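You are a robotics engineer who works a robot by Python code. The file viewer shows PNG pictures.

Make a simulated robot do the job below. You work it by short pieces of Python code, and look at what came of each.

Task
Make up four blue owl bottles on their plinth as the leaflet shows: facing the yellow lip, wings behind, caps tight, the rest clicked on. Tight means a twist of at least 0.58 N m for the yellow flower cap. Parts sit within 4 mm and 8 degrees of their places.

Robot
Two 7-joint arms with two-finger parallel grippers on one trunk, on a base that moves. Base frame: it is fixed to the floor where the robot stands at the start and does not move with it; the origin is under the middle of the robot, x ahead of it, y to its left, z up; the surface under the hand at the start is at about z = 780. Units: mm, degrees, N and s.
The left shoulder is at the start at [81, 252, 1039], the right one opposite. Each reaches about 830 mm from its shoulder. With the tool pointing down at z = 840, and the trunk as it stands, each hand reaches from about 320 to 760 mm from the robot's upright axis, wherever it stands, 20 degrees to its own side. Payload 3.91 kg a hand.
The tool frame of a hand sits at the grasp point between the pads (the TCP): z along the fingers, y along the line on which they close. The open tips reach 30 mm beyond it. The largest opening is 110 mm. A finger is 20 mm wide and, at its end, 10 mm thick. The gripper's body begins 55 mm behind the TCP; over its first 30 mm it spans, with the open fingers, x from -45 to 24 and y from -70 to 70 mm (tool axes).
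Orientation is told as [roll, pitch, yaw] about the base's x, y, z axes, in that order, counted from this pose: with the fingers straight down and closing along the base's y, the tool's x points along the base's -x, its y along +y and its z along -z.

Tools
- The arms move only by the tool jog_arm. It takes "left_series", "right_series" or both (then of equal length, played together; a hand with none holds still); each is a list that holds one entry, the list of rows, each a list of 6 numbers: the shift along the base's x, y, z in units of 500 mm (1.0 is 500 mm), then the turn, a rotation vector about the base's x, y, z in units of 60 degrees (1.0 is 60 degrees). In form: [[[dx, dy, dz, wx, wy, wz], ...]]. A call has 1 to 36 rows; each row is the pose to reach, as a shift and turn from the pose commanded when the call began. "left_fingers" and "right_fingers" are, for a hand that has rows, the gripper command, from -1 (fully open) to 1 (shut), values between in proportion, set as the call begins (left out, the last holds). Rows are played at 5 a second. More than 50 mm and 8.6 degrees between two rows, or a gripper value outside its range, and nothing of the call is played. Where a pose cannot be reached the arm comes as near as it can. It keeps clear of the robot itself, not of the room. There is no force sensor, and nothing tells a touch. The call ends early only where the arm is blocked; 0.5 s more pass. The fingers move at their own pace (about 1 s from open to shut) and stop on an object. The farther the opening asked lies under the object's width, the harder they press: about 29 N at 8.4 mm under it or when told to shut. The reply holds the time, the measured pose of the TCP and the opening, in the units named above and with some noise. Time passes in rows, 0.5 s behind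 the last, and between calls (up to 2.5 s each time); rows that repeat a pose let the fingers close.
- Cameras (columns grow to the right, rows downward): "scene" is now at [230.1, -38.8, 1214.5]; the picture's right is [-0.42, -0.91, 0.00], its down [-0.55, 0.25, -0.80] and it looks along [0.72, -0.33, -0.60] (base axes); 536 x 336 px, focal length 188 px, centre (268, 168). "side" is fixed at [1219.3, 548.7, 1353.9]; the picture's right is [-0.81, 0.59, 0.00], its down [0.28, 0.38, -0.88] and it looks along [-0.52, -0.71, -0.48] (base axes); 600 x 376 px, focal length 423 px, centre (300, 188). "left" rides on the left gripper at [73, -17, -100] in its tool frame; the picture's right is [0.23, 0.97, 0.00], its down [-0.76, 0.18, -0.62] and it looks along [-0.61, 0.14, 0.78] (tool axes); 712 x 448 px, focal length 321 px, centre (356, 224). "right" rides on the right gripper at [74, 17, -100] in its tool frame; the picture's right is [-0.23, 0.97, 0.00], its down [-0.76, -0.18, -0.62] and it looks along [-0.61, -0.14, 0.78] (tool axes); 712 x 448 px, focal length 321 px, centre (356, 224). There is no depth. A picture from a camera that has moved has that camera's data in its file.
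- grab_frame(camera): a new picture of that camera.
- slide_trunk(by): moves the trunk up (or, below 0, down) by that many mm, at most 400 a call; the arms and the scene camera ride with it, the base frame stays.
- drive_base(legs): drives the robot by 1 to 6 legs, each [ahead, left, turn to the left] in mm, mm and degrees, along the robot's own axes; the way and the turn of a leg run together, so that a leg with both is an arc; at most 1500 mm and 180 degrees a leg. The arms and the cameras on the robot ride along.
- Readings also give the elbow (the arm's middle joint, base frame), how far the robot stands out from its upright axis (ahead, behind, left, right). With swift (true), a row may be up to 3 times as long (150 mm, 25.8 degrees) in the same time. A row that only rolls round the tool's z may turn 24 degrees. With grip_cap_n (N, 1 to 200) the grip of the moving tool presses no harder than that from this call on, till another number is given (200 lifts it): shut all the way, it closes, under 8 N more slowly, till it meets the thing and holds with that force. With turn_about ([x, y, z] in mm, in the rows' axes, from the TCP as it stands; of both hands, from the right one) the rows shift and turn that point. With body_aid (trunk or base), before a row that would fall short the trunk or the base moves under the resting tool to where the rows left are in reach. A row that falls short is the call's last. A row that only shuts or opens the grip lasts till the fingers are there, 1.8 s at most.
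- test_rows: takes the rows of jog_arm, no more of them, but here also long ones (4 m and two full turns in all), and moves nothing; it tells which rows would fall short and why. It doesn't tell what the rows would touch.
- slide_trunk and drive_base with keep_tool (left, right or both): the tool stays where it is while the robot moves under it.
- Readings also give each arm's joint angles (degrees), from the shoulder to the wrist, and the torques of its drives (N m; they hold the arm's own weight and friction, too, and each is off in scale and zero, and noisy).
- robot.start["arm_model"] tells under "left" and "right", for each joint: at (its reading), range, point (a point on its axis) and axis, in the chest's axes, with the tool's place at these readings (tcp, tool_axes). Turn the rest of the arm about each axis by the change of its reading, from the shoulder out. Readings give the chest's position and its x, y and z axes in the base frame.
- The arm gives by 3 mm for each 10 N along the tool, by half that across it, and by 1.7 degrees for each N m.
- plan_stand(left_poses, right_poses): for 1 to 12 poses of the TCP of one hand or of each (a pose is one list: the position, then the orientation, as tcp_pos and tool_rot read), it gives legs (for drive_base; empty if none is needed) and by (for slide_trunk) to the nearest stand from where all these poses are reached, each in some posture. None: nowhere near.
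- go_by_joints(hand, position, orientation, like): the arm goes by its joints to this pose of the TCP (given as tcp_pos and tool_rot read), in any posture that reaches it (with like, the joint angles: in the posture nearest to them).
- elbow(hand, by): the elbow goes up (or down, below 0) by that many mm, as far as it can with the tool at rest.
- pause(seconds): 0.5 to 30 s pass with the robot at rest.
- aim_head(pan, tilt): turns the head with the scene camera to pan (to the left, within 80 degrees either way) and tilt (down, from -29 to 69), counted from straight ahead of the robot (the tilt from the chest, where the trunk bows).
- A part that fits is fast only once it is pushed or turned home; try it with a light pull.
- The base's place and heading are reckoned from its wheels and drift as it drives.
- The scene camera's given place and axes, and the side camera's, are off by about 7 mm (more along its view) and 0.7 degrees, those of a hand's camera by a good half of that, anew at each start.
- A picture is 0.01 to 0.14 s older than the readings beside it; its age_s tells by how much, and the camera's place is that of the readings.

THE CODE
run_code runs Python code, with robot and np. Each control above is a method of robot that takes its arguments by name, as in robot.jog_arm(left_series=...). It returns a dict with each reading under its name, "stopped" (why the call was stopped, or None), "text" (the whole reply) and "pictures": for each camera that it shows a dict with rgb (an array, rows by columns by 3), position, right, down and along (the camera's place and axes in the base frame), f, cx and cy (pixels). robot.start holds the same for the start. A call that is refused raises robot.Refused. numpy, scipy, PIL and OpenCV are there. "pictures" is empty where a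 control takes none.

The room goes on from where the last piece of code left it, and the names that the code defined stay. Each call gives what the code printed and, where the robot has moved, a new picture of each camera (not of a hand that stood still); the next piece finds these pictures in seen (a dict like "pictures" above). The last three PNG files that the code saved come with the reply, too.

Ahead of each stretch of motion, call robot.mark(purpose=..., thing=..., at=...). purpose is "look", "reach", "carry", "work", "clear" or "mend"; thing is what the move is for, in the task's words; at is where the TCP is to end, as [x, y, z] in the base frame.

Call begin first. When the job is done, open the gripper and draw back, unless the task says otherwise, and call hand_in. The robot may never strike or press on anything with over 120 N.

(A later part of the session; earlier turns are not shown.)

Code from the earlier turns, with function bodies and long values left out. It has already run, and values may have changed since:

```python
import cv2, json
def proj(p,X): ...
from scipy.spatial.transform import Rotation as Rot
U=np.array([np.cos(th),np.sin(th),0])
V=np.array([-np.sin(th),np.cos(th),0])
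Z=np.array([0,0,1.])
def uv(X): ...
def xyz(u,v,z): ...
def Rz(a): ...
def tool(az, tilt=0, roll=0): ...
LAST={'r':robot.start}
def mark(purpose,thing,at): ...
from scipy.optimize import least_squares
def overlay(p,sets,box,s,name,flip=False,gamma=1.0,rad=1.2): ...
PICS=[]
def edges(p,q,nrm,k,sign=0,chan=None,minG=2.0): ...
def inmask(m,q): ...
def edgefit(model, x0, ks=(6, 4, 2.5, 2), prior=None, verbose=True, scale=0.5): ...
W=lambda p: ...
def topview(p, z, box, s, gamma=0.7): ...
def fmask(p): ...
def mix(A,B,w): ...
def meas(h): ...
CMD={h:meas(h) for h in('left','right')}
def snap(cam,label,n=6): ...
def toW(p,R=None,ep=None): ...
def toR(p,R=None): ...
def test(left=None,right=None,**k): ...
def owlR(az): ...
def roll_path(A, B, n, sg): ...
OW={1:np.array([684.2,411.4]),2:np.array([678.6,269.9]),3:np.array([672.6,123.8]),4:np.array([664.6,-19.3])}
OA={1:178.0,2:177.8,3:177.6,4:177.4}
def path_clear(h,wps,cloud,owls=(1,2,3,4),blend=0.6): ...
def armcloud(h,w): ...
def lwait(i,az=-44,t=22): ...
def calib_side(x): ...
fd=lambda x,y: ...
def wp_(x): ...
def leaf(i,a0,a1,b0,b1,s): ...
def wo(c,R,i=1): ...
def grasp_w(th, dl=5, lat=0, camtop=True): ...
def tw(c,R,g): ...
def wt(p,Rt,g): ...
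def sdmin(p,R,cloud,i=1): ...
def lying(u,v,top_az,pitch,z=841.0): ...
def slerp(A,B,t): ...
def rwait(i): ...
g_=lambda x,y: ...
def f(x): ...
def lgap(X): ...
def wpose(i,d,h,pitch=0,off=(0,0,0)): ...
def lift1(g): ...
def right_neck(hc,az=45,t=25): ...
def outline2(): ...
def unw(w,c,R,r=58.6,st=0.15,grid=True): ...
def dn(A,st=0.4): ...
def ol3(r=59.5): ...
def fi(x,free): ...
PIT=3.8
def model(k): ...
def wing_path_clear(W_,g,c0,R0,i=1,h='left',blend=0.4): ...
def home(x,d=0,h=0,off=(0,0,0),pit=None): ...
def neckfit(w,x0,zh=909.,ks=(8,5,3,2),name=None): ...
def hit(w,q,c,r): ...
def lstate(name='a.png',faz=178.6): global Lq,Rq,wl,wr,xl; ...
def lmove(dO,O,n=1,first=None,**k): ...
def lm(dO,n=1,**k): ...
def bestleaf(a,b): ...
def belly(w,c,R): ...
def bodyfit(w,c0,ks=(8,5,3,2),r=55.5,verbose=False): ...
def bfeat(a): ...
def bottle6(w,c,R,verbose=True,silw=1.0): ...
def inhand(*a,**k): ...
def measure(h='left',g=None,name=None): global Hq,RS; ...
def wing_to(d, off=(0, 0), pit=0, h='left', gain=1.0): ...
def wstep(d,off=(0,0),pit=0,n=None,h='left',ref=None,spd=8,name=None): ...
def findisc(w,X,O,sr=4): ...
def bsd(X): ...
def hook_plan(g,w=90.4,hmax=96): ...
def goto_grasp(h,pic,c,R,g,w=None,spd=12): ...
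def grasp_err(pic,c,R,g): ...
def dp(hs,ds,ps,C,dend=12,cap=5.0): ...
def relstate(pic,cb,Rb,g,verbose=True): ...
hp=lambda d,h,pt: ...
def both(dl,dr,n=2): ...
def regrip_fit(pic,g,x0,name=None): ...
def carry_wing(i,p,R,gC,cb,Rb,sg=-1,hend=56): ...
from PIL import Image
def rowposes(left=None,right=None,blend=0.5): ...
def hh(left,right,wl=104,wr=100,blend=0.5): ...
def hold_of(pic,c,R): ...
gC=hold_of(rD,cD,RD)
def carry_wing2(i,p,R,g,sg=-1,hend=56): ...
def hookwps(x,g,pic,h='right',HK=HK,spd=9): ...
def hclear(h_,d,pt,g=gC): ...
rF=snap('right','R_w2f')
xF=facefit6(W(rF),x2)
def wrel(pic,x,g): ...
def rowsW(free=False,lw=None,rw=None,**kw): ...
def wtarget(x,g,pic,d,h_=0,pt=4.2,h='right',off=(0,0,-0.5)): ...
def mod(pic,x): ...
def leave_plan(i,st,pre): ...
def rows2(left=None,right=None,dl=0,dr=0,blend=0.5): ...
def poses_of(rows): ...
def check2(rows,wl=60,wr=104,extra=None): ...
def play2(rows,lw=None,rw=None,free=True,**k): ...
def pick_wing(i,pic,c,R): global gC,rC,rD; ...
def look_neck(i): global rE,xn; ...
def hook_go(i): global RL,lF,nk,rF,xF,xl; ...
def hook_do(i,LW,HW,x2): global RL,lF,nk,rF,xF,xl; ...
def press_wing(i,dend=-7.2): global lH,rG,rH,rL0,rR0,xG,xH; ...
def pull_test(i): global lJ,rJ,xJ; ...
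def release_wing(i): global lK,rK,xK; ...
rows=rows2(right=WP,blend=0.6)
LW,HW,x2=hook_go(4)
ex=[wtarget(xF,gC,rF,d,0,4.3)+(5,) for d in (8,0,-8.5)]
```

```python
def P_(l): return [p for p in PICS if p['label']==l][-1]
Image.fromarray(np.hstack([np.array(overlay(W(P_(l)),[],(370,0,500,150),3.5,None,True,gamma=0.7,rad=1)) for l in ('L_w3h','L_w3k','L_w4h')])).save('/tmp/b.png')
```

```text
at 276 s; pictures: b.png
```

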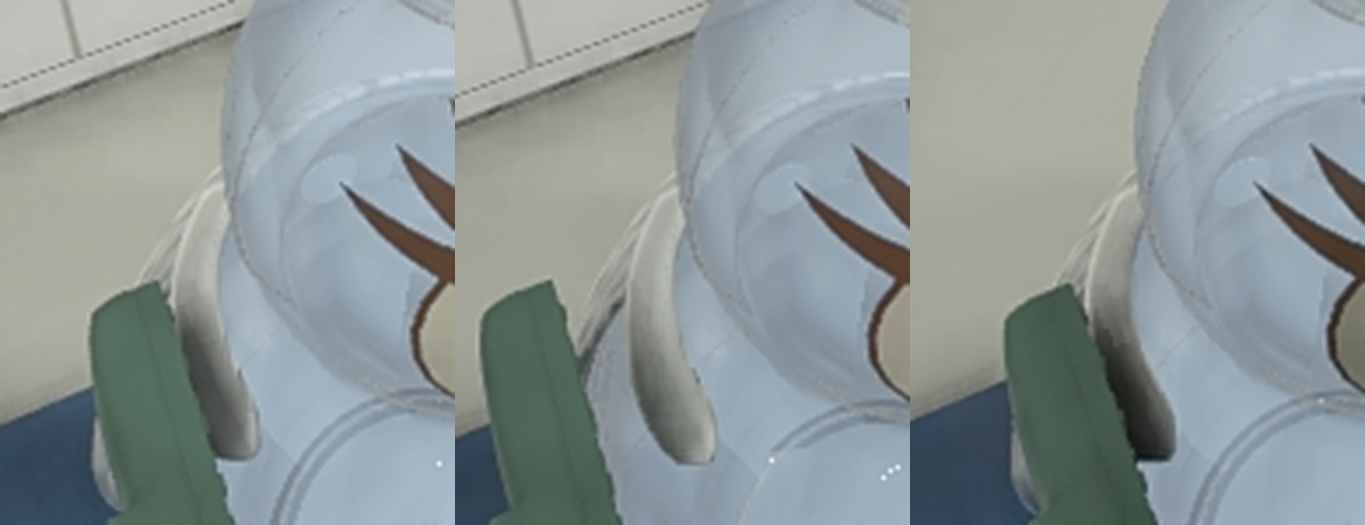

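```python
pull_test(4)
```

```text
right at [643.8 -17.6 880.4] lag [0.7 0.2 0.4] [ 0.1 -0.3 -0.1] w 90.2 q [127, -2, -124, 113, 6, -113, -55] tq [14.71, -1.58, 6.58, 2.68, -0.88, -1.65, -0.09]
right [-5.  -0.3  2.1 -0.   0.4 -0.2]
  right at [647.2 -17.4 880.1] lag [-3.3  0.6  0.1] [ 0.1 -0.4  0.2] w 91.8 q [127, -2, -124, 113, 5, -112, -55] tq [15.61, 1.15, 5.16, -0.35, -0.57, -1.34, 0.04]
right [ 6.  -0.8 -1.4  0.1  0.1 -0.1]
R_w4j 16 28 4 [662.6 -19.5 909.8 178.8  -0.2   0.3] rms 0.3 sd [0.2 0.1 0.1 0.2 0.1 0.3]
wing rel: fwd,left,up [-5.5 -0.1  0.7] rot [ 0.7  4.6 -0. ]
at 278 s; pictures: scene, right, side, b.png
```

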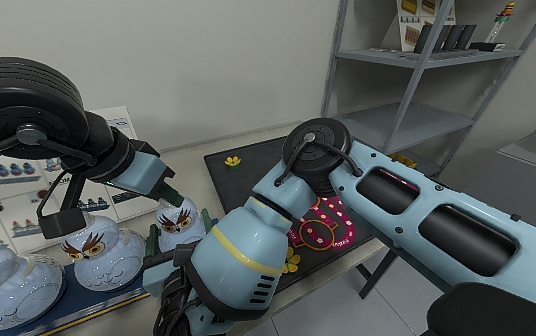

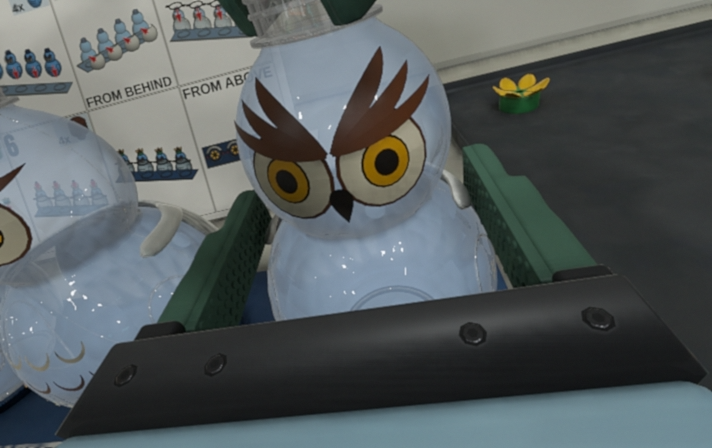

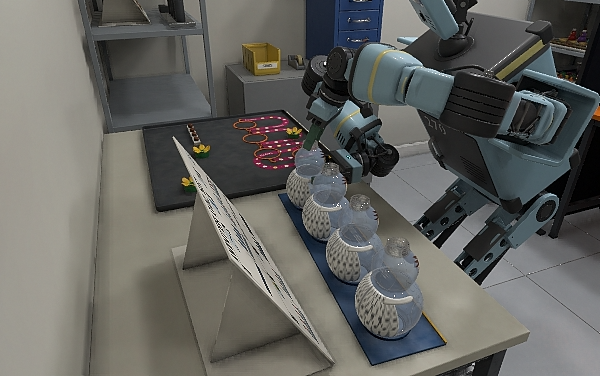

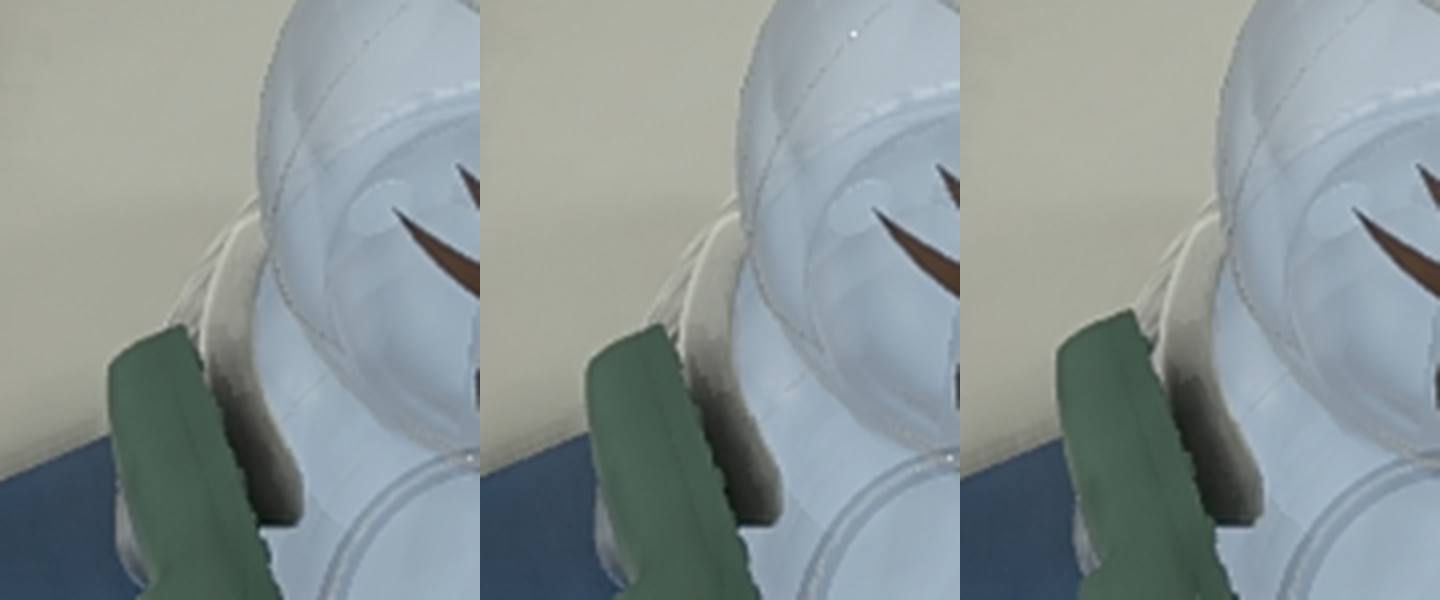

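```python
release_wing(4)
idx={p['label']:i for i,p in enumerate(PICS)}
def leafc(l,a0,a1,b0,b1,s): return leaf(idx[l],a0,a1,b0,b1,s)
A=np.hstack([leafc('L_w3f',205,310,25,135,6.5),leafc('L_w4f',305,410,25,135,6.5)])
B=np.hstack([leafc('L_w4f',305,410,135,245,6.5),leafc('R_w3e',305,410,135,245,6.5)])
Image.fromarray(A).save('/tmp/a.png'); Image.fromarray(B).save('/tmp/c.png')
```

```text
left at [655.5 -11.2 978. ] lag [ 0.2 -0.1  3.3] [-0.5 -0.6 -0. ] w 34.3 q [143, 26, -94, 104, -85, 72, -144] tq [12.19, -1.24, 5.4, -0.71, 0.53, 0.24, 0.14]
  right at [648.9 -17.6 879.9] lag [ 0.4  0.1 -0.2] [0.3 0.1 0.1] w 103.5 q [127, -1, -123, 113, 5, -112, -55] tq [14.92, -0.09, 5.59, 0.73, -0.9, -1.24, 0.06]
R_w4k 16 29 17 [662.2 -19.4 909.7 178.9  -0.1   0.1] rms 0.32 sd [0.2 0.1 0.1 0.2 0.1 0.3]
[ 1.   0.2 -6.9 -0.   0.6 -0. ]
at 279 s; pictures: scene, right, side, b.png, a.png, c.png
```

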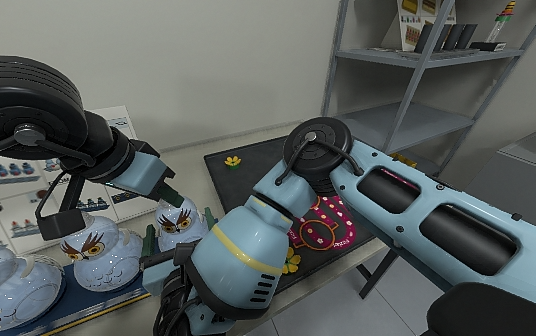

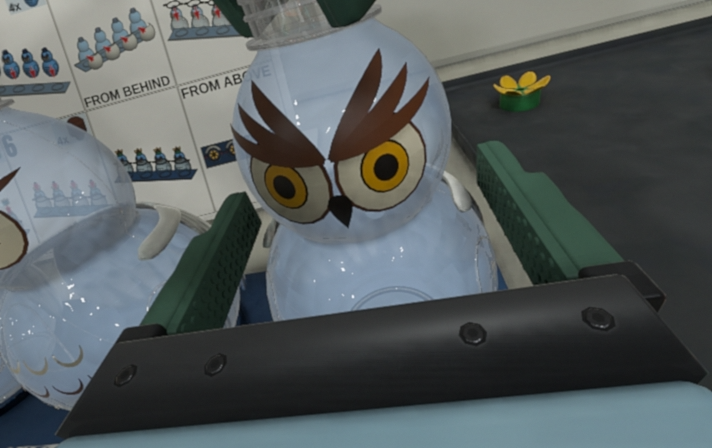

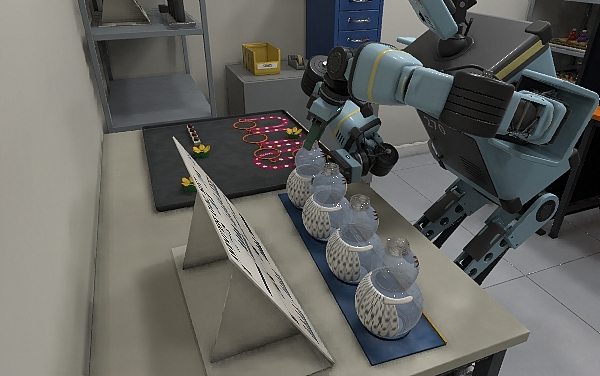

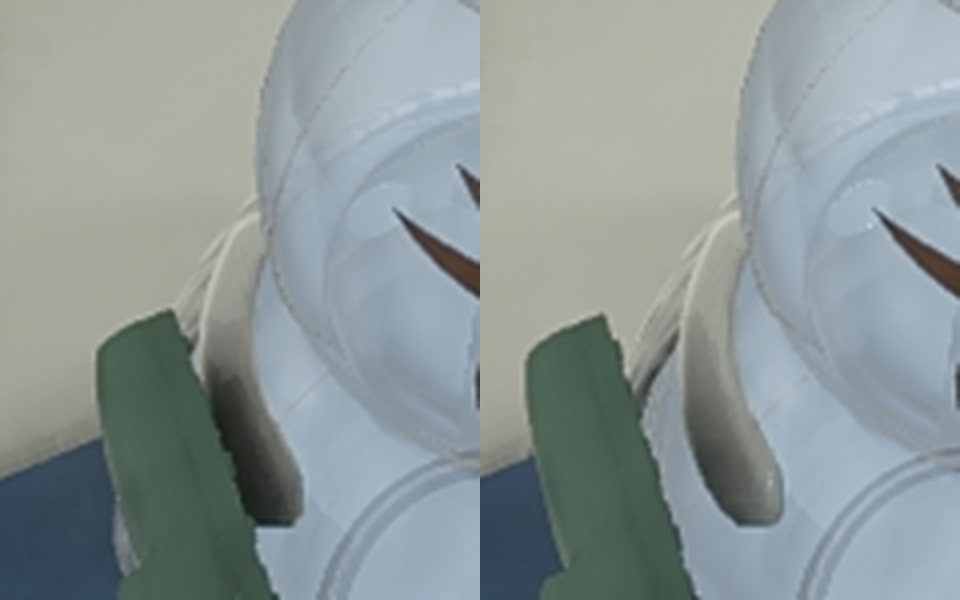

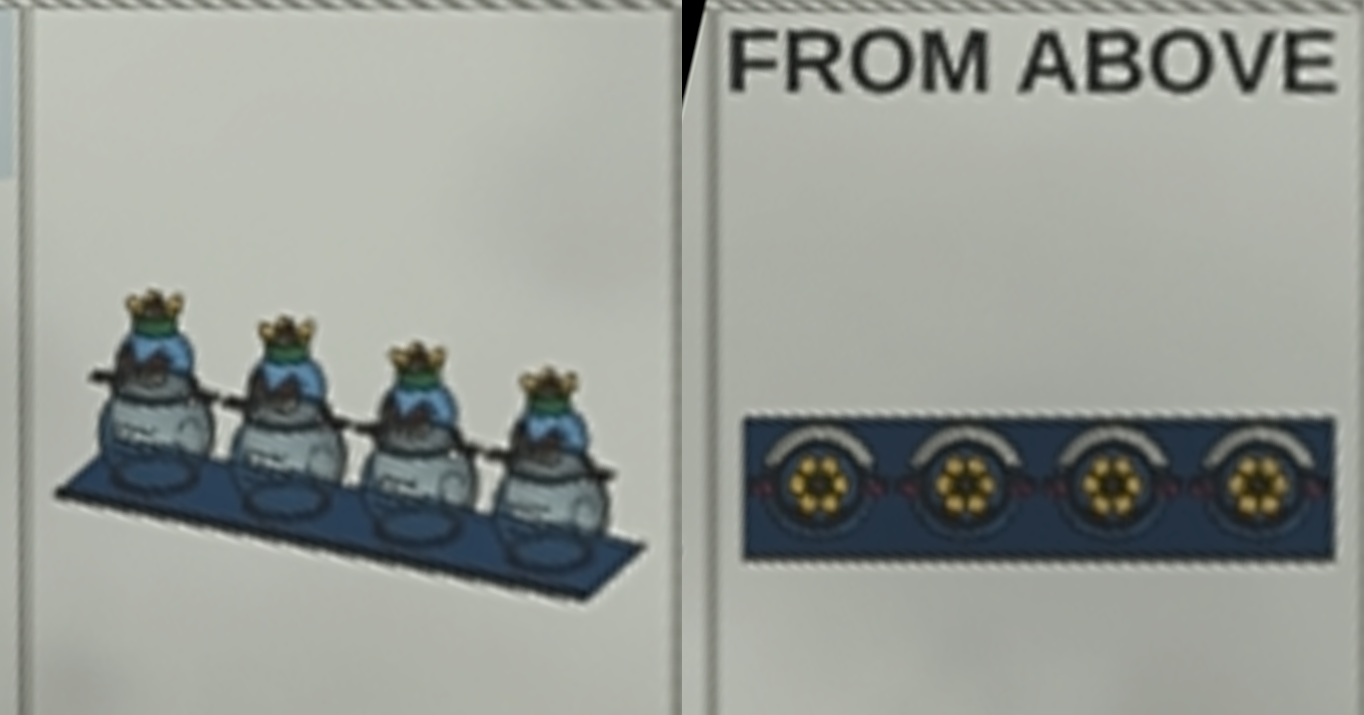

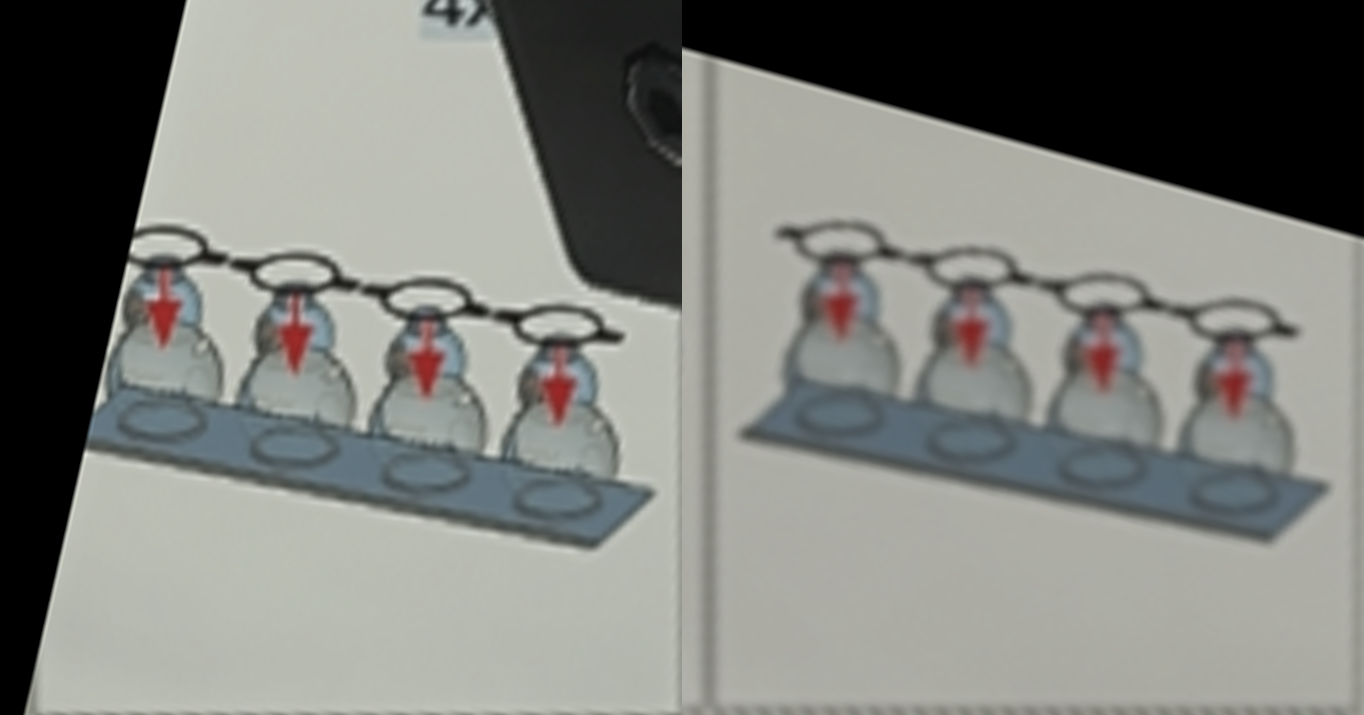

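```python
def tv(l,z,box,s,g=0.7): return topview(W(P_(l)),z,box,s,g)
Image.fromarray(tv('S_w4b',784,(470,1000,-740,-150),2.2)).save('/tmp/a.png')
Image.fromarray(np.vstack([tv('R_w3b',785.5,(660,760,-680,-340),4),tv('R_w3c',785.5,(660,760,-680,-340),4)])).save('/tmp/b.png')
Image.fromarray(tv('L_w4f',785,(480,780,-720,-220),2.8)).save('/tmp/c.png')
```

```text
at 279 s; pictures: a.png, b.png, c.png
```

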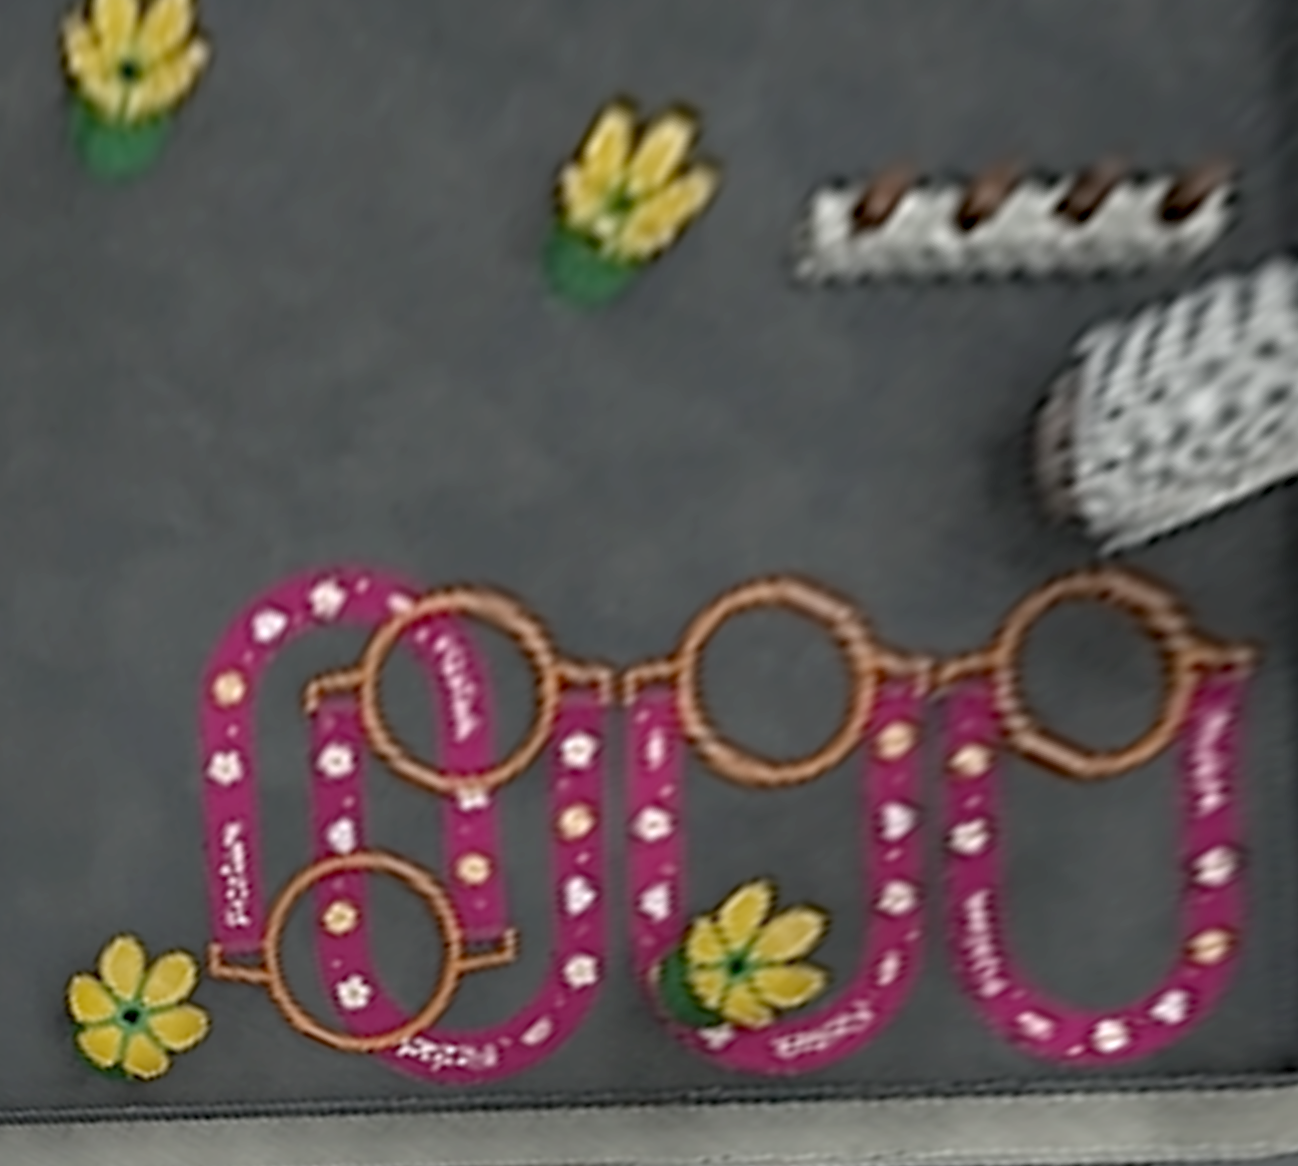

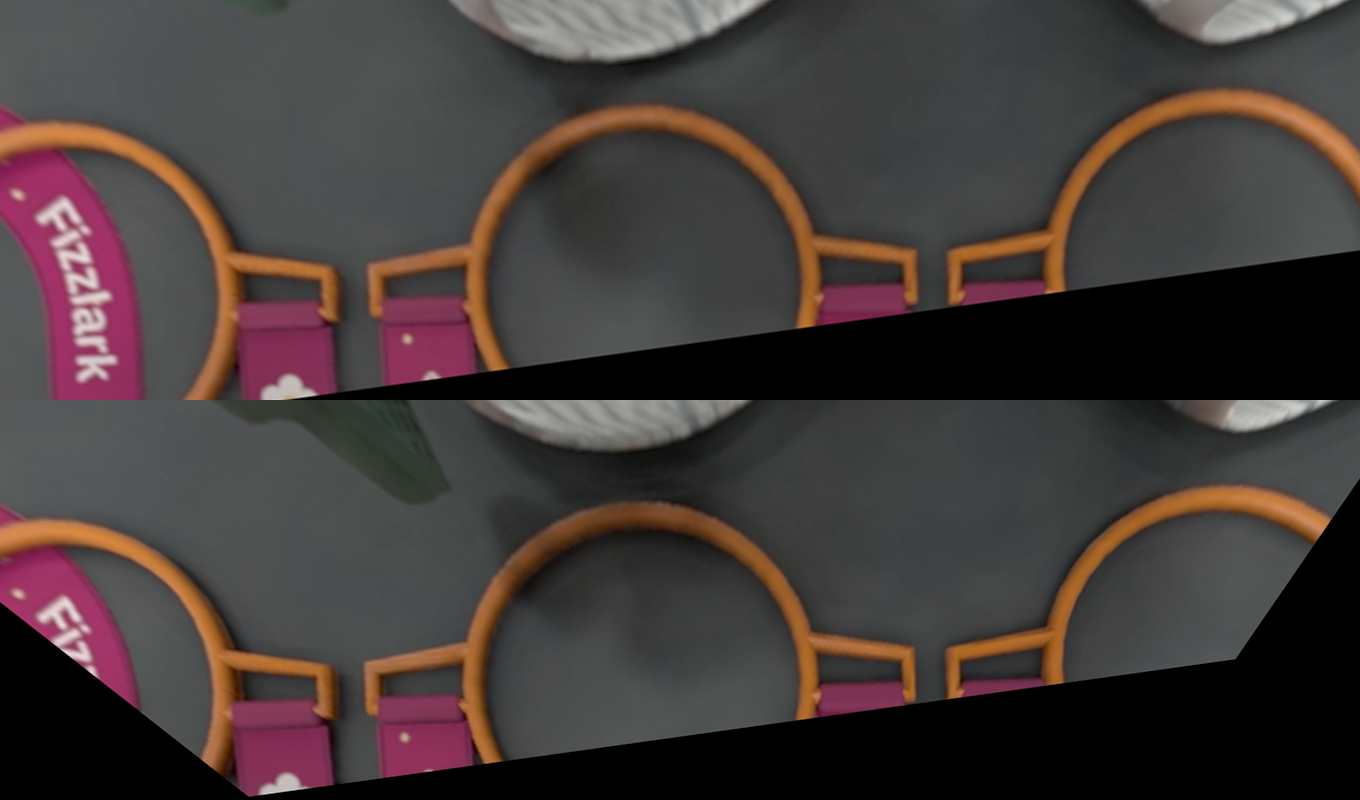

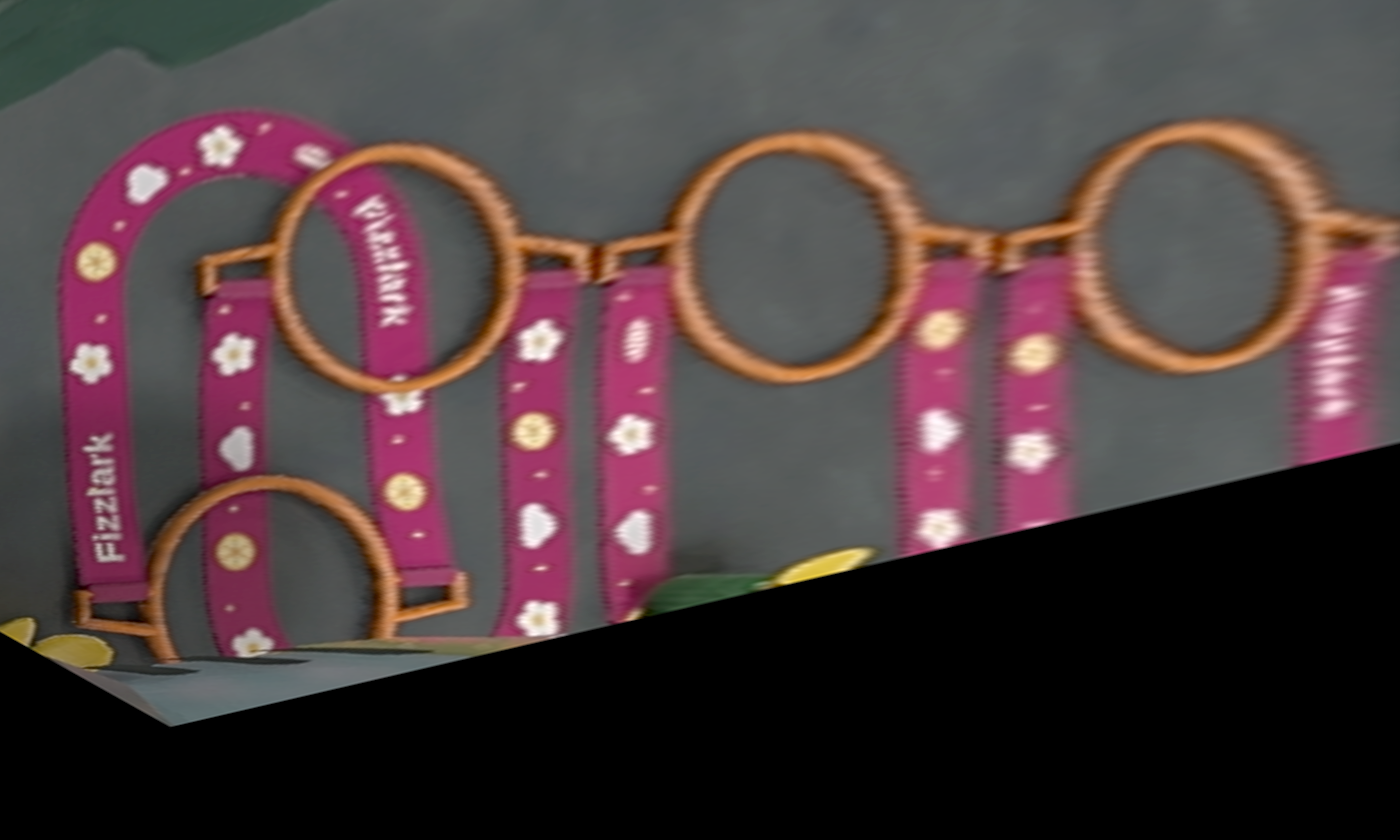

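```python
def torus_sil(p,c,Rm,RR,a,b,n=120):
    t=np.linspace(0,2*np.pi,n,endpoint=False); er=np.stack([np.cos(t),np.sin(t),0*t],1)@Rm.T; ez=Rm[:,2]
    C=c+RR*er; v=C-p['position']; vr=(v*er).sum(1); vz=v@ez
    nr,nz=-vz,vr; L=np.hypot(nr,nz); nr,nz=nr/L,nz/L; k=np.hypot(a*nr,b*nz)
    d=(a*a*nr/k)[:,None]*er+(b*b*nz/k)[:,None]*ez
    return C+d,C-d,t
def ringmodel(pics,c,Rm,RR,a,b,skip=14):
    out=[]
    for p in pics:
        A,B,t=torus_sil(p,c,Rm,RR,a,b); m=p.setdefault('_m',cv2.erode(fmask({k:v for k,v in p.items() if k!='hide'}),np.ones((7,7),np.uint8)) if p['cam'] in('left','right') else np.ones(p['rgb'].shape[:2],np.uint8))
        keep=np.abs(np.cos(t))>np.sin(np.radians(skip))
        for X in(A,B): out.append((p,X,keep&inmask(m,proj(p,X)),dict(chan=(0.5,0.5,-1.0),minG=2)))
    return out
pics=[W(P_(l)) for l in('R_w3b','R_w3c','R_w4b','R_w2c')]
for sub in ([0],[1],[0,1],[0,1,2,3]):
    pp=[pics[i] for i in sub]
    x=edgefit(lambda x:ringmodel(pp,xyz(*x[:3]),Rz(-16),*x[3:]),[691,-501,785.5,41,2.5,2.5],ks=(6,4,2.5,2),prior=lambda x:np.array([(x[2]-785.5)*0.3,(x[4]-x[5])*0.1]))
    print(sub,np.round(x,2))
A,B,t=torus_sil(pics[1],xyz(*x[:3]),Rz(-16),*x[3:])
overlay(pics[1],[A,B],(220,0,620,150),3.5,'/tmp/a.png',True,rad=0.8)
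```

```text
fit n 114 med 0.1 inl 0.99
[0] [ 689.1 -500.7  785.5   41.8    2.1    2.2]
fit n 113 med 0.1 inl 0.99
[1] [ 689.5 -500.1  785.5   42.     2.1    2. ]
fit n 226 med 0.17 inl 0.96
[0, 1] [ 687.4 -501.4  789.5   40.8    2.     1.9]
fit n 416 med 0.53 inl 0.68
[0, 1, 2, 3] [ 687.8 -501.1  786.6   41.7    2.     1.9]
at 279 s; pictures: a.png
```

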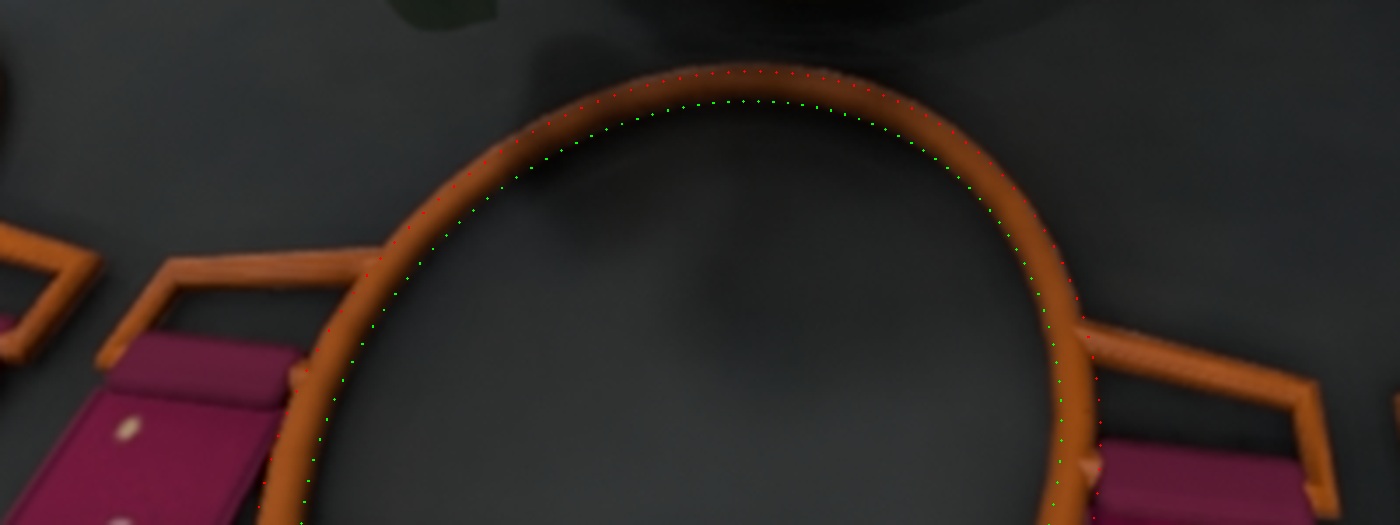

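```python
ls=['R_w2b','R_w2c','R_w3a','R_w3b','R_w3c','L_w4f','L_w3f']
box=(650,755,-420,-290); s_=4
T={l:tv(l,783.2,box,s_) for l in ls}
M=np.vstack([np.hstack([T[l] for l in ls[:3]]),np.hstack([T[l] for l in ls[3:6]])])
Image.fromarray(M).save('/tmp/a.png')
for l in ls: print(l,uv(W(P_(l))['position']))
```

```text
R_w2b [ 599.8 -396.4  970.8]
R_w2c [ 619.6 -391.7  912. ]
R_w3a [ 601.6 -395.9  967.3]
R_w3b [ 600.  -540.7  967.7]
R_w3c [ 625.6 -537.8  911.4]
L_w4f [ 569.3   48.8 1040.1]
L_w3f [ 578.4  191.1 1040. ]
at 279 s; pictures: a.png
```

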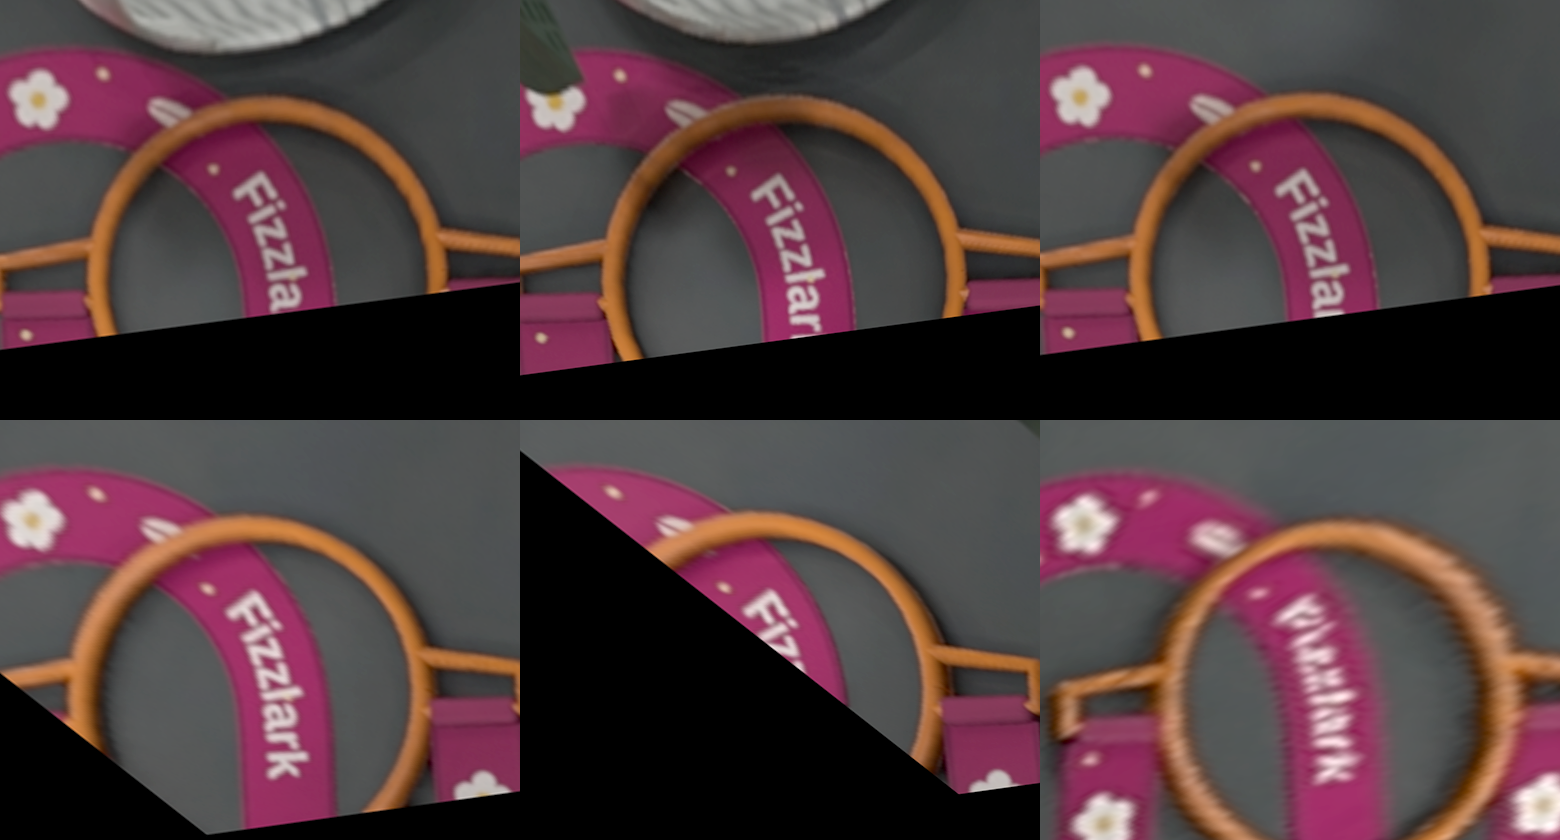

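```python
def collar_pts(RR=41.5,L=(8.7,5.0,66.7)):
    t=np.radians(np.arange(0,360,3.)); t=t[np.abs(np.cos(t))>0.3]
    P=[np.stack([RR*np.cos(t),RR*np.sin(t),0*t],1)]; T_=[np.stack([-np.sin(t),np.cos(t),0*t],1)]; r=[np.full(len(t),2.05)]
    for sg in(-1,1):
        a=np.array([-L[0],sg*43.,0]); b=np.array([-L[1],sg*L[2],0]); c=np.array([L[1],sg*L[2],0])
        for A,B,ss in((a,b,np.linspace(.15,.85,10)),(b,c,np.linspace(.3,.6,3))):
            P.append(A+ss[:,None]*(B-A)); T_.append(np.tile((B-A)/np.linalg.norm(B-A),(len(ss),1))); r.append(np.full(len(ss),1.75))
    return np.vstack(P),np.vstack(T_),np.concatenate(r)
CP=collar_pts()
def orange(p):
    if '_o' not in p:
        a=np.asarray(p['rgb'],float); p['_o']=a
    return p['_o']
def tube_sil(p,c,R,CP):
    X=c+CP[0]@R.T; T_=CP[1]@R.T; n=np.cross(T_,X-p['position']); n/=np.linalg.norm(n,axis=1)[:,None]
    return X,n*CP[2][:,None]
def colfit(pics,c,R,ks=(7,5,3,2),pri=(10,10,0.5,0.5,0.5,10),CP=None,occ=None,verbose=True,shape=False):
    CP=CP or globals()['CP']; x=np.zeros(10 if shape else 6); c0,R0=c,R
    def st(x):
        return c0+x[0]*U+x[1]*V+x[2]*Z,Rot.from_rotvec(np.radians(x[3]*U+x[4]*V+x[5]*Z)).as_matrix()@R0,(collar_pts(41.5+x[6],np.array([8.7,5,66.7])+x[7:10]) if shape else CP)
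    for k in ks:
        D=[]
        for p in pics:
            if '_m' not in p: p['_m']=cv2.erode(fmask({a:b for a,b in p.items() if a!='hide'}),np.ones((5,5),np.uint8))
            X,d=tube_sil(p,*st(x)); q0=proj(p,X)
            for sg in(-1,1):
                q=proj(p,X+sg*d); n=q-q0; n/=np.linalg.norm(n,axis=1)[:,None]+1e-9
                off,ok,G=edges(p,q,n,k,sign=-1,chan=(0.5,0.5,-1.0),minG=2.0); ok&=inmask(p['_m'],q)
                if occ is not None: ok&=occ(p,X)
                D.append((p,sg,ok,(q+off[:,None]*n)[ok],n[ok]))
        def f(x):
            r=[]
            for p,sg,ok,e,n in D:
                X,d=tube_sil(p,*st(x)); r.append(((proj(p,(X+sg*d)[ok])-e)*n).sum(1))
            return np.concatenate(r+[x[:6]/np.array(pri)*1.5,x[6:]*0.05])
        s=least_squares(f,x,loss='cauchy',f_scale=max(0.5,k/5)); x=s.x
    c,R,_=st(x); nn=len(s.fun)-len(x)
    if verbose: print('collar',uv(c),'az',round(float(np.degrees(np.arctan2(R[:,0]@V,R[:,0]@U)))%360,1),'up',np.round(np.degrees(uv(R[:,2]*100)[:2]/100),1),'n',nn,'med',round(float(np.median(np.abs(s.fun[:nn]))),2),np.round(x[6:],2) if shape else '')
    return c,R
def colshow(p,c,R,name='/tmp/a.png',s=3,extra=[]):
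    X,d=tube_sil(p,c,R,CP); q=proj(p,X); H,W_=p['rgb'].shape[:2]
    bx=(int(max(q[:,0].min()-25,0)),int(max(q[:,1].min()-25,0)),int(min(q[:,0].max()+25,W_)),int(min(q[:,1].max()+25,H)))
    return overlay(p,[X+d,X-d]+extra,bx,min(s,1400/(bx[2]-bx[0])),name,False,gamma=0.75,rad=0.9)
print(np.round(uv(owlR(177.75)[:,0]*100)))
COL={}
for key,l,g in(('B','R_w2c',(690,-357,182)),('C','R_w3c',(689,-500,181.5)),('D','R_w4c',(693,-644,181.5)),('B','R_w2b',(690,-357,182)),('C','R_w3b',(689,-500,181.5)),('D','R_w4b',(693,-644,181.5))):
    COL[key]=colfit([W(P_(l))],xyz(g[0],g[1],786.3),owlR(g[2]),shape=True,ks=(12,8,5,3,2))
COL['A']=colfit([W(P_('S_w4b'))],xyz(568,-314,786.3),owlR(2),ks=(3,2,1.5))
colfit([W(P_('L_w4f'))],xyz(568,-314,786.3),owlR(2),ks=(5,3,2,1.5))
colshow(W(P_('R_w4b')),*COL['D']); colshow(W(P_('S_w4b')),*COL['A'],name='/tmp/b.png',s=8)
```

```text
[-100.    4.    0.]
collar [ 683.6 -356.8  786.3] az 181.7 up [ 0.1 -0. ] n 156 med 0.18 [ 0.4 -0.1  0.2 -0. ]
collar [ 689.2 -500.4  786.3] az 181.6 up [ 0.1 -0. ] n 156 med 0.14 [ 0.2 -0.2  0.1 -0.5]
collar [ 693.1 -645.4  786.3] az 181.9 up [ 0.1 -0. ] n 156 med 0.18 [-0.  -0.3  0.  -0.9]
collar [ 683.9 -357.3  786.3] az 181.5 up [-0.  0.] n 148 med 0.17 [0.4 0.2 0.4 0.1]
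collar [ 688.8 -500.9  786.3] az 181.6 up [ 0.1 -0.1] n 157 med 0.14 [ 0.1 -0.1 -0.  -0.4]
collar [ 691.9 -644.7  786.3] az 181.9 up [ 0. -0.] n 157 med 0.13 [ 0.1 -0.1  0.1 -0.5]
collar [ 566.2 -314.   786.3] az 2.3 up [0. 0.] n 246 med 0.61 
collar [ 566.1 -314.6  786.3] az 3.0 up [-0.   0.1] n 167 med 0.17
at 279 s; pictures: a.png, b.png
```

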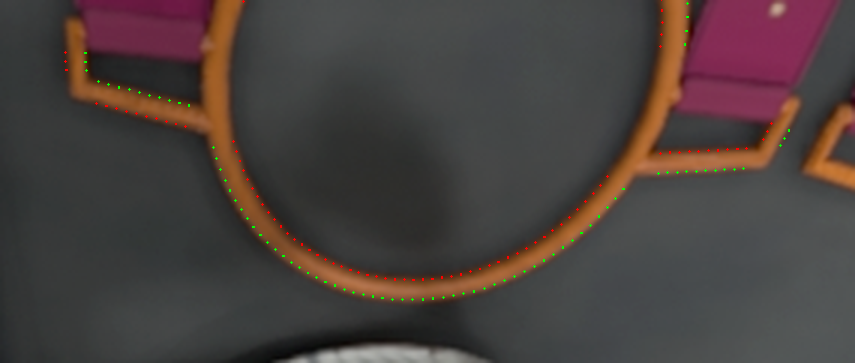

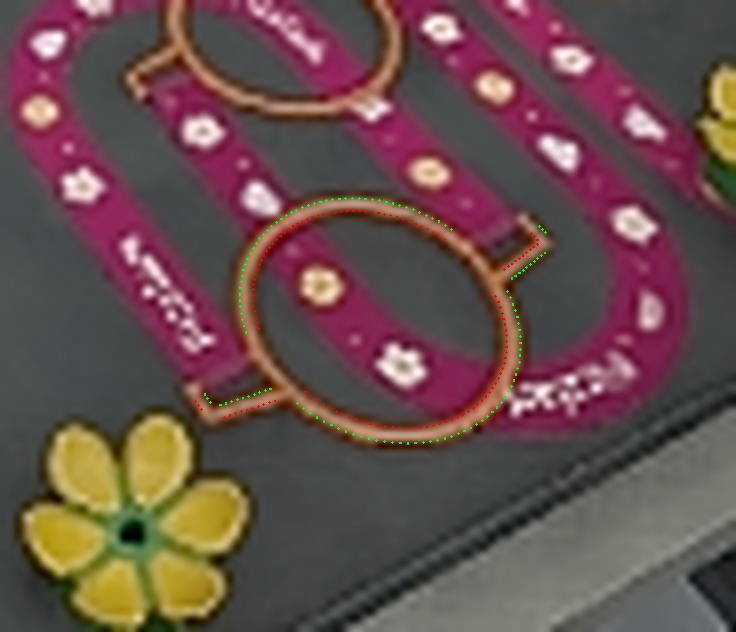

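```python
CP=collar_pts(41.6,(8.6,5.1,66.3))
COL={'A':(xyz(566.2,-314.3,786.3),owlR(2.7)),'B':(xyz(683.8,-357,786.3),owlR(181.6)),'C':(xyz(689,-500.6,786.3),owlR(181.6)),'D':(xyz(692.5,-645,786.3),owlR(181.9))}
OW[4]=np.array([662.6,-19.4]); OA[4]=178.7
def azof(R): return float(np.degrees(np.arctan2(R[:,0]@V,R[:,0]@U)))%360
def colgrasp(c,R): return c+Z*26.4,tool(azof(R)-90,0)
pg,Rg=colgrasp(*COL['D']); pre=(pg+Z*50,Rg); print(np.round(uv(Rg[:,0]*10)),np.round(uv(Rg[:,1]*10)))
pr,Rr=toW(*meas('right')); pl,Rl=toW(*meas('left'))
Ra=Rot.from_rotvec(np.radians(V*10)).as_matrix()@Rr; Rb=Rot.from_rotvec(np.radians(V*26)).as_matrix()@Rr
Rs,ro=roll_path(Rb,Rg,3,0); print(ro)
go=[(pr-U*22+Z*22,Ra,14),(pr-U*55+Z*80,Rb,30),(xyz(600,-170,985),Rs[0]),(xyz(660,-450,945),Rs[1]),pre]
lw_=lwait(3); gl=[(pl-Rl[:,2]*45,Rl,30),(xyz(615,110,1032),Rl,40),(lw_[0]+Z*8,lw_[1],40)]
CMD0=dict(CMD); CMD['left']=meas('left'); CMD['right']=meas('right')
rows=rows2(gl,go,dl=2,dr=4); check2(rows); path_clear('right',go,armcloud('right',104)); path_clear('left',gl,armcloud('left',60))
CMD.update(CMD0)
```

```text
[  0. -10.   0.] [-10.  -0.   0.]
87.42327497017622
27 rows; hand-hand [46, 46, 51, 52, 51, 58, 68, 66, 86, 133, 197, 256, 290, 321, 358, 395, 434, 476, 519, 564, 610, 653, 697, 744, 792, 825, 833]
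left hand would fall short: row 13, 14, 15, 16, 17, 18 (row 13: joint 6, 7 at its end (1 is at the shoulder); short by 5.0 mm and 0.0 degrees; another posture of the arm reaches the last pose; with body_aid the robot looks for a place from which the rows are in reach)
clear owls 8 (at 0.00) leaflet 177 lowest 826
clear owls 10 (at 0.00) leaflet 213 lowest 946
at 279 s; pictures: scene, side
```

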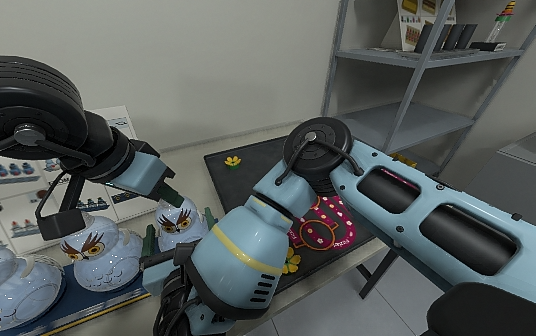

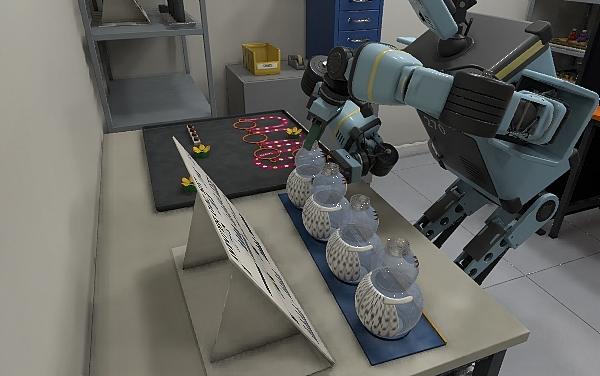

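```python
Rp=tool(-22,80,180)
Ls,ro=roll_path(Rl,Rp,3,+1); print(ro)
gl=[(pl-Rl[:,2]*48,Rl,30),(xyz(600,100,1040),Ls[0]),(xyz(560,210,1015),Ls[1]),(xyz(530,310,965),Rp)]
CMD0=dict(CMD); CMD['left']=meas('left'); CMD['right']=meas('right')
rows=rows2(gl,go,dl=2,dr=4); check2(rows); path_clear('left',gl,armcloud('left',60)); path_clear('left',gl,armcloud('left',100),owls=(1,2,3))
CMD.update(CMD0)
```

```text
164.1292706757405
29 rows; hand-hand [46, 46, 51, 52, 52, 42, 41, 37, 25, 18, 53, 99, 137, 182, 230, 279, 330, 381, 437, 494, 551, 606, 662, 722, 781, 826, 846, 857, 859]
left hand would fall short: row 10, 11, 12, 13, 14, 15, 16, 17, 18, 19, 20, 21, 22, 23, 24, 25, 26, 27, 28, 29 (row 10: joint 7 at its end (1 is at the shoulder); short by 4.0 mm and 2.0 degrees; the last pose is in reach with the trunk moved by 100.0 mm; with body_aid the robot looks for a place from which the rows are in reach)
clear owls 10 (at 0.00) leaflet 213 lowest 930
clear owls 66 (at 0.18) leaflet 195 lowest 930
at 279 s; pictures: scene, side
```

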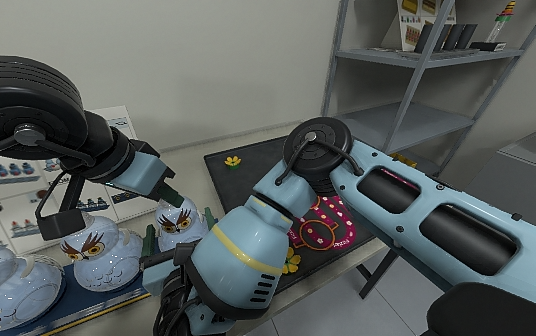

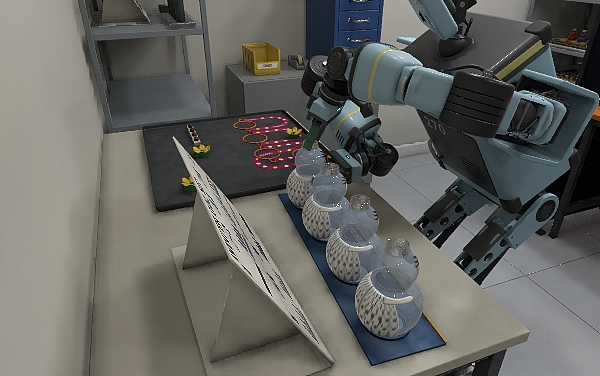

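```python
print([ (k,v) for k,v in LAST['r'].items() if 'allow' in k])
print({k:robot.start['arm_model']['left'][k] for k in('at','range','axis','tool_axes')})
CMD0=dict(CMD); CMD['left']=meas('left'); CMD['right']=meas('right')
for sg,Rp,pe in((-1,tool(-22,80,180),(530,310,965)),(-1,tool(-22,60,180),(570,310,985))):
    Ls,ro=roll_path(Rl,Rp,3,sg); print(ro)
    gl=[(pl-Rl[:,2]*48,Rl,30),(xyz(600,100,1040),Ls[0]),(xyz(575,210,1015),Ls[1]),(xyz(*pe),Rp)]
    rows=rows2(gl,go,dl=2,dr=4); check2(rows)
CMD.update(CMD0)
```

```text
[("left joints allow a turn about the tool's z of", [20.0, -320.0]), ("right joints allow a turn about the tool's z of", [300.0, -50.0])]
{'at': [133.78, 40.56, -66.81, 108.41, -71.83, 115.16, -106.44], 'range': [[-66.0, 170.0], [-23.0, 147.0], [-147.0, 147.0], [2.0, 144.0], [-164.0, 164.0], [-115.0, 115.0], [-172.0, 172.0]], 'axis': [[0.0, -1.0, 0.0], [-0.6919, 0.0, 0.722], [-0.5485, -0.6502, -0.5256], [0.8208, -0.2992, -0.4865], [0.0223, 0.868, -0.4961], [0.7982, 0.2833, 0.5316], [-0.5543, 0.0001, 0.8323]], 'tool_axes': [[-0.8323, -0.0003, -0.5543], [-0.0001, 1.0, -0.0003], [0.5543, -0.0001, -0.8323]]}
-195.8707293242595
33 rows; hand-hand [46, 46, 50, 52, 55, 52, 48, 44, 28, 35, 40, 68, 108, 141, 183, 231, 283, 337, 393, 453, 514, 573, 635, 699, 753, 792, 807, 816, 826, 836, 847, 857, 859]
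left hand would fall short: row 21, 22, 23, 24, 25, 26, 27, 28, 29, 30, 31, 32, 33 (row 21: joint 4 at its end (1 is at the shoulder); short by 10.0 mm and 6.0 degrees; the last pose is in reach with the trunk moved by 100.0 mm; with body_aid the robot looks for a place from which the rows are in reach)
-197.61434150328836
33 rows; hand-hand [46, 46, 50, 52, 55, 51, 48, 44, 27, 33, 38, 67, 107, 139, 179, 225, 274, 327, 382, 441, 501, 558, 619, 683, 742, 792, 809, 817, 825, 835, 845, 853, 855]
every row is in reach
at 279 s; pictures: scene, side
```

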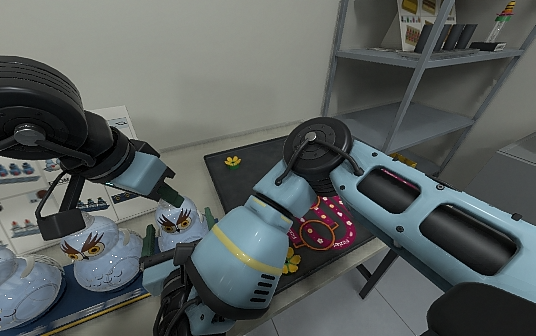

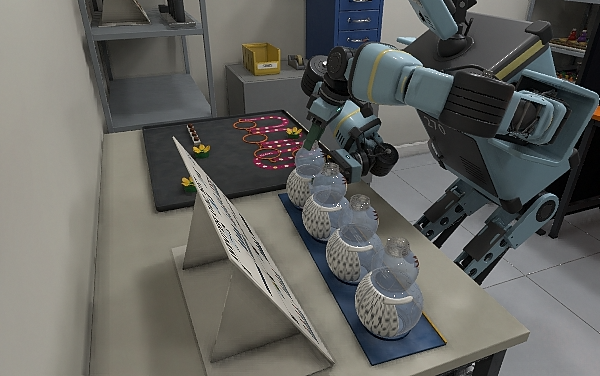

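```python
CMD['right']=meas('right'); CMD['left']=mix(CMD['left'],meas('left'),1.0)
rows=rows2(gl,go,dl=2,dr=4); path_clear('left',gl,armcloud('left',60),owls=(1,2,3))
mark('reach','collar for owl 4',toR(pg))
r=play2(rows,lw=60)
rB=snap('right','R_c4b'); sB=snap('scene','S_c4b'); dB=snap('side','D_c4b'); lB=snap('left','L_c4b')
c,R=colfit([W(rB)],*COL['D']); colshow(W(rB),c,R)
```

```text
clear owls 48 (at 0.29) leaflet 213 lowest 946
  left at [572.5 311.9 982. ] lag [-0.5  0.4 -3. ] [-0.2 -0.8 -0.1] w 60.1 q [144, 104, -100, 143, -108, 43, 26] tq [2.26, -4.82, 6.72, 0.35, -0.2, -1.04, 0.04]
  right at [ 692.3 -644.3  864.9] lag [ 0.2 -0.4  2.2] [-0.2  0.2  0.2] w 103.5 q [126, 61, -91, 53, 90, -91, -101] tq [14.86, -1.12, 5.38, 1.02, 0.04, -0.45, 0.06]
collar [ 690.6 -644.2  785.4] az 181.8 up [ 0.  -0.1] n 247 med 0.15
at 286 s; pictures: scene, right, left, side, a.png
```

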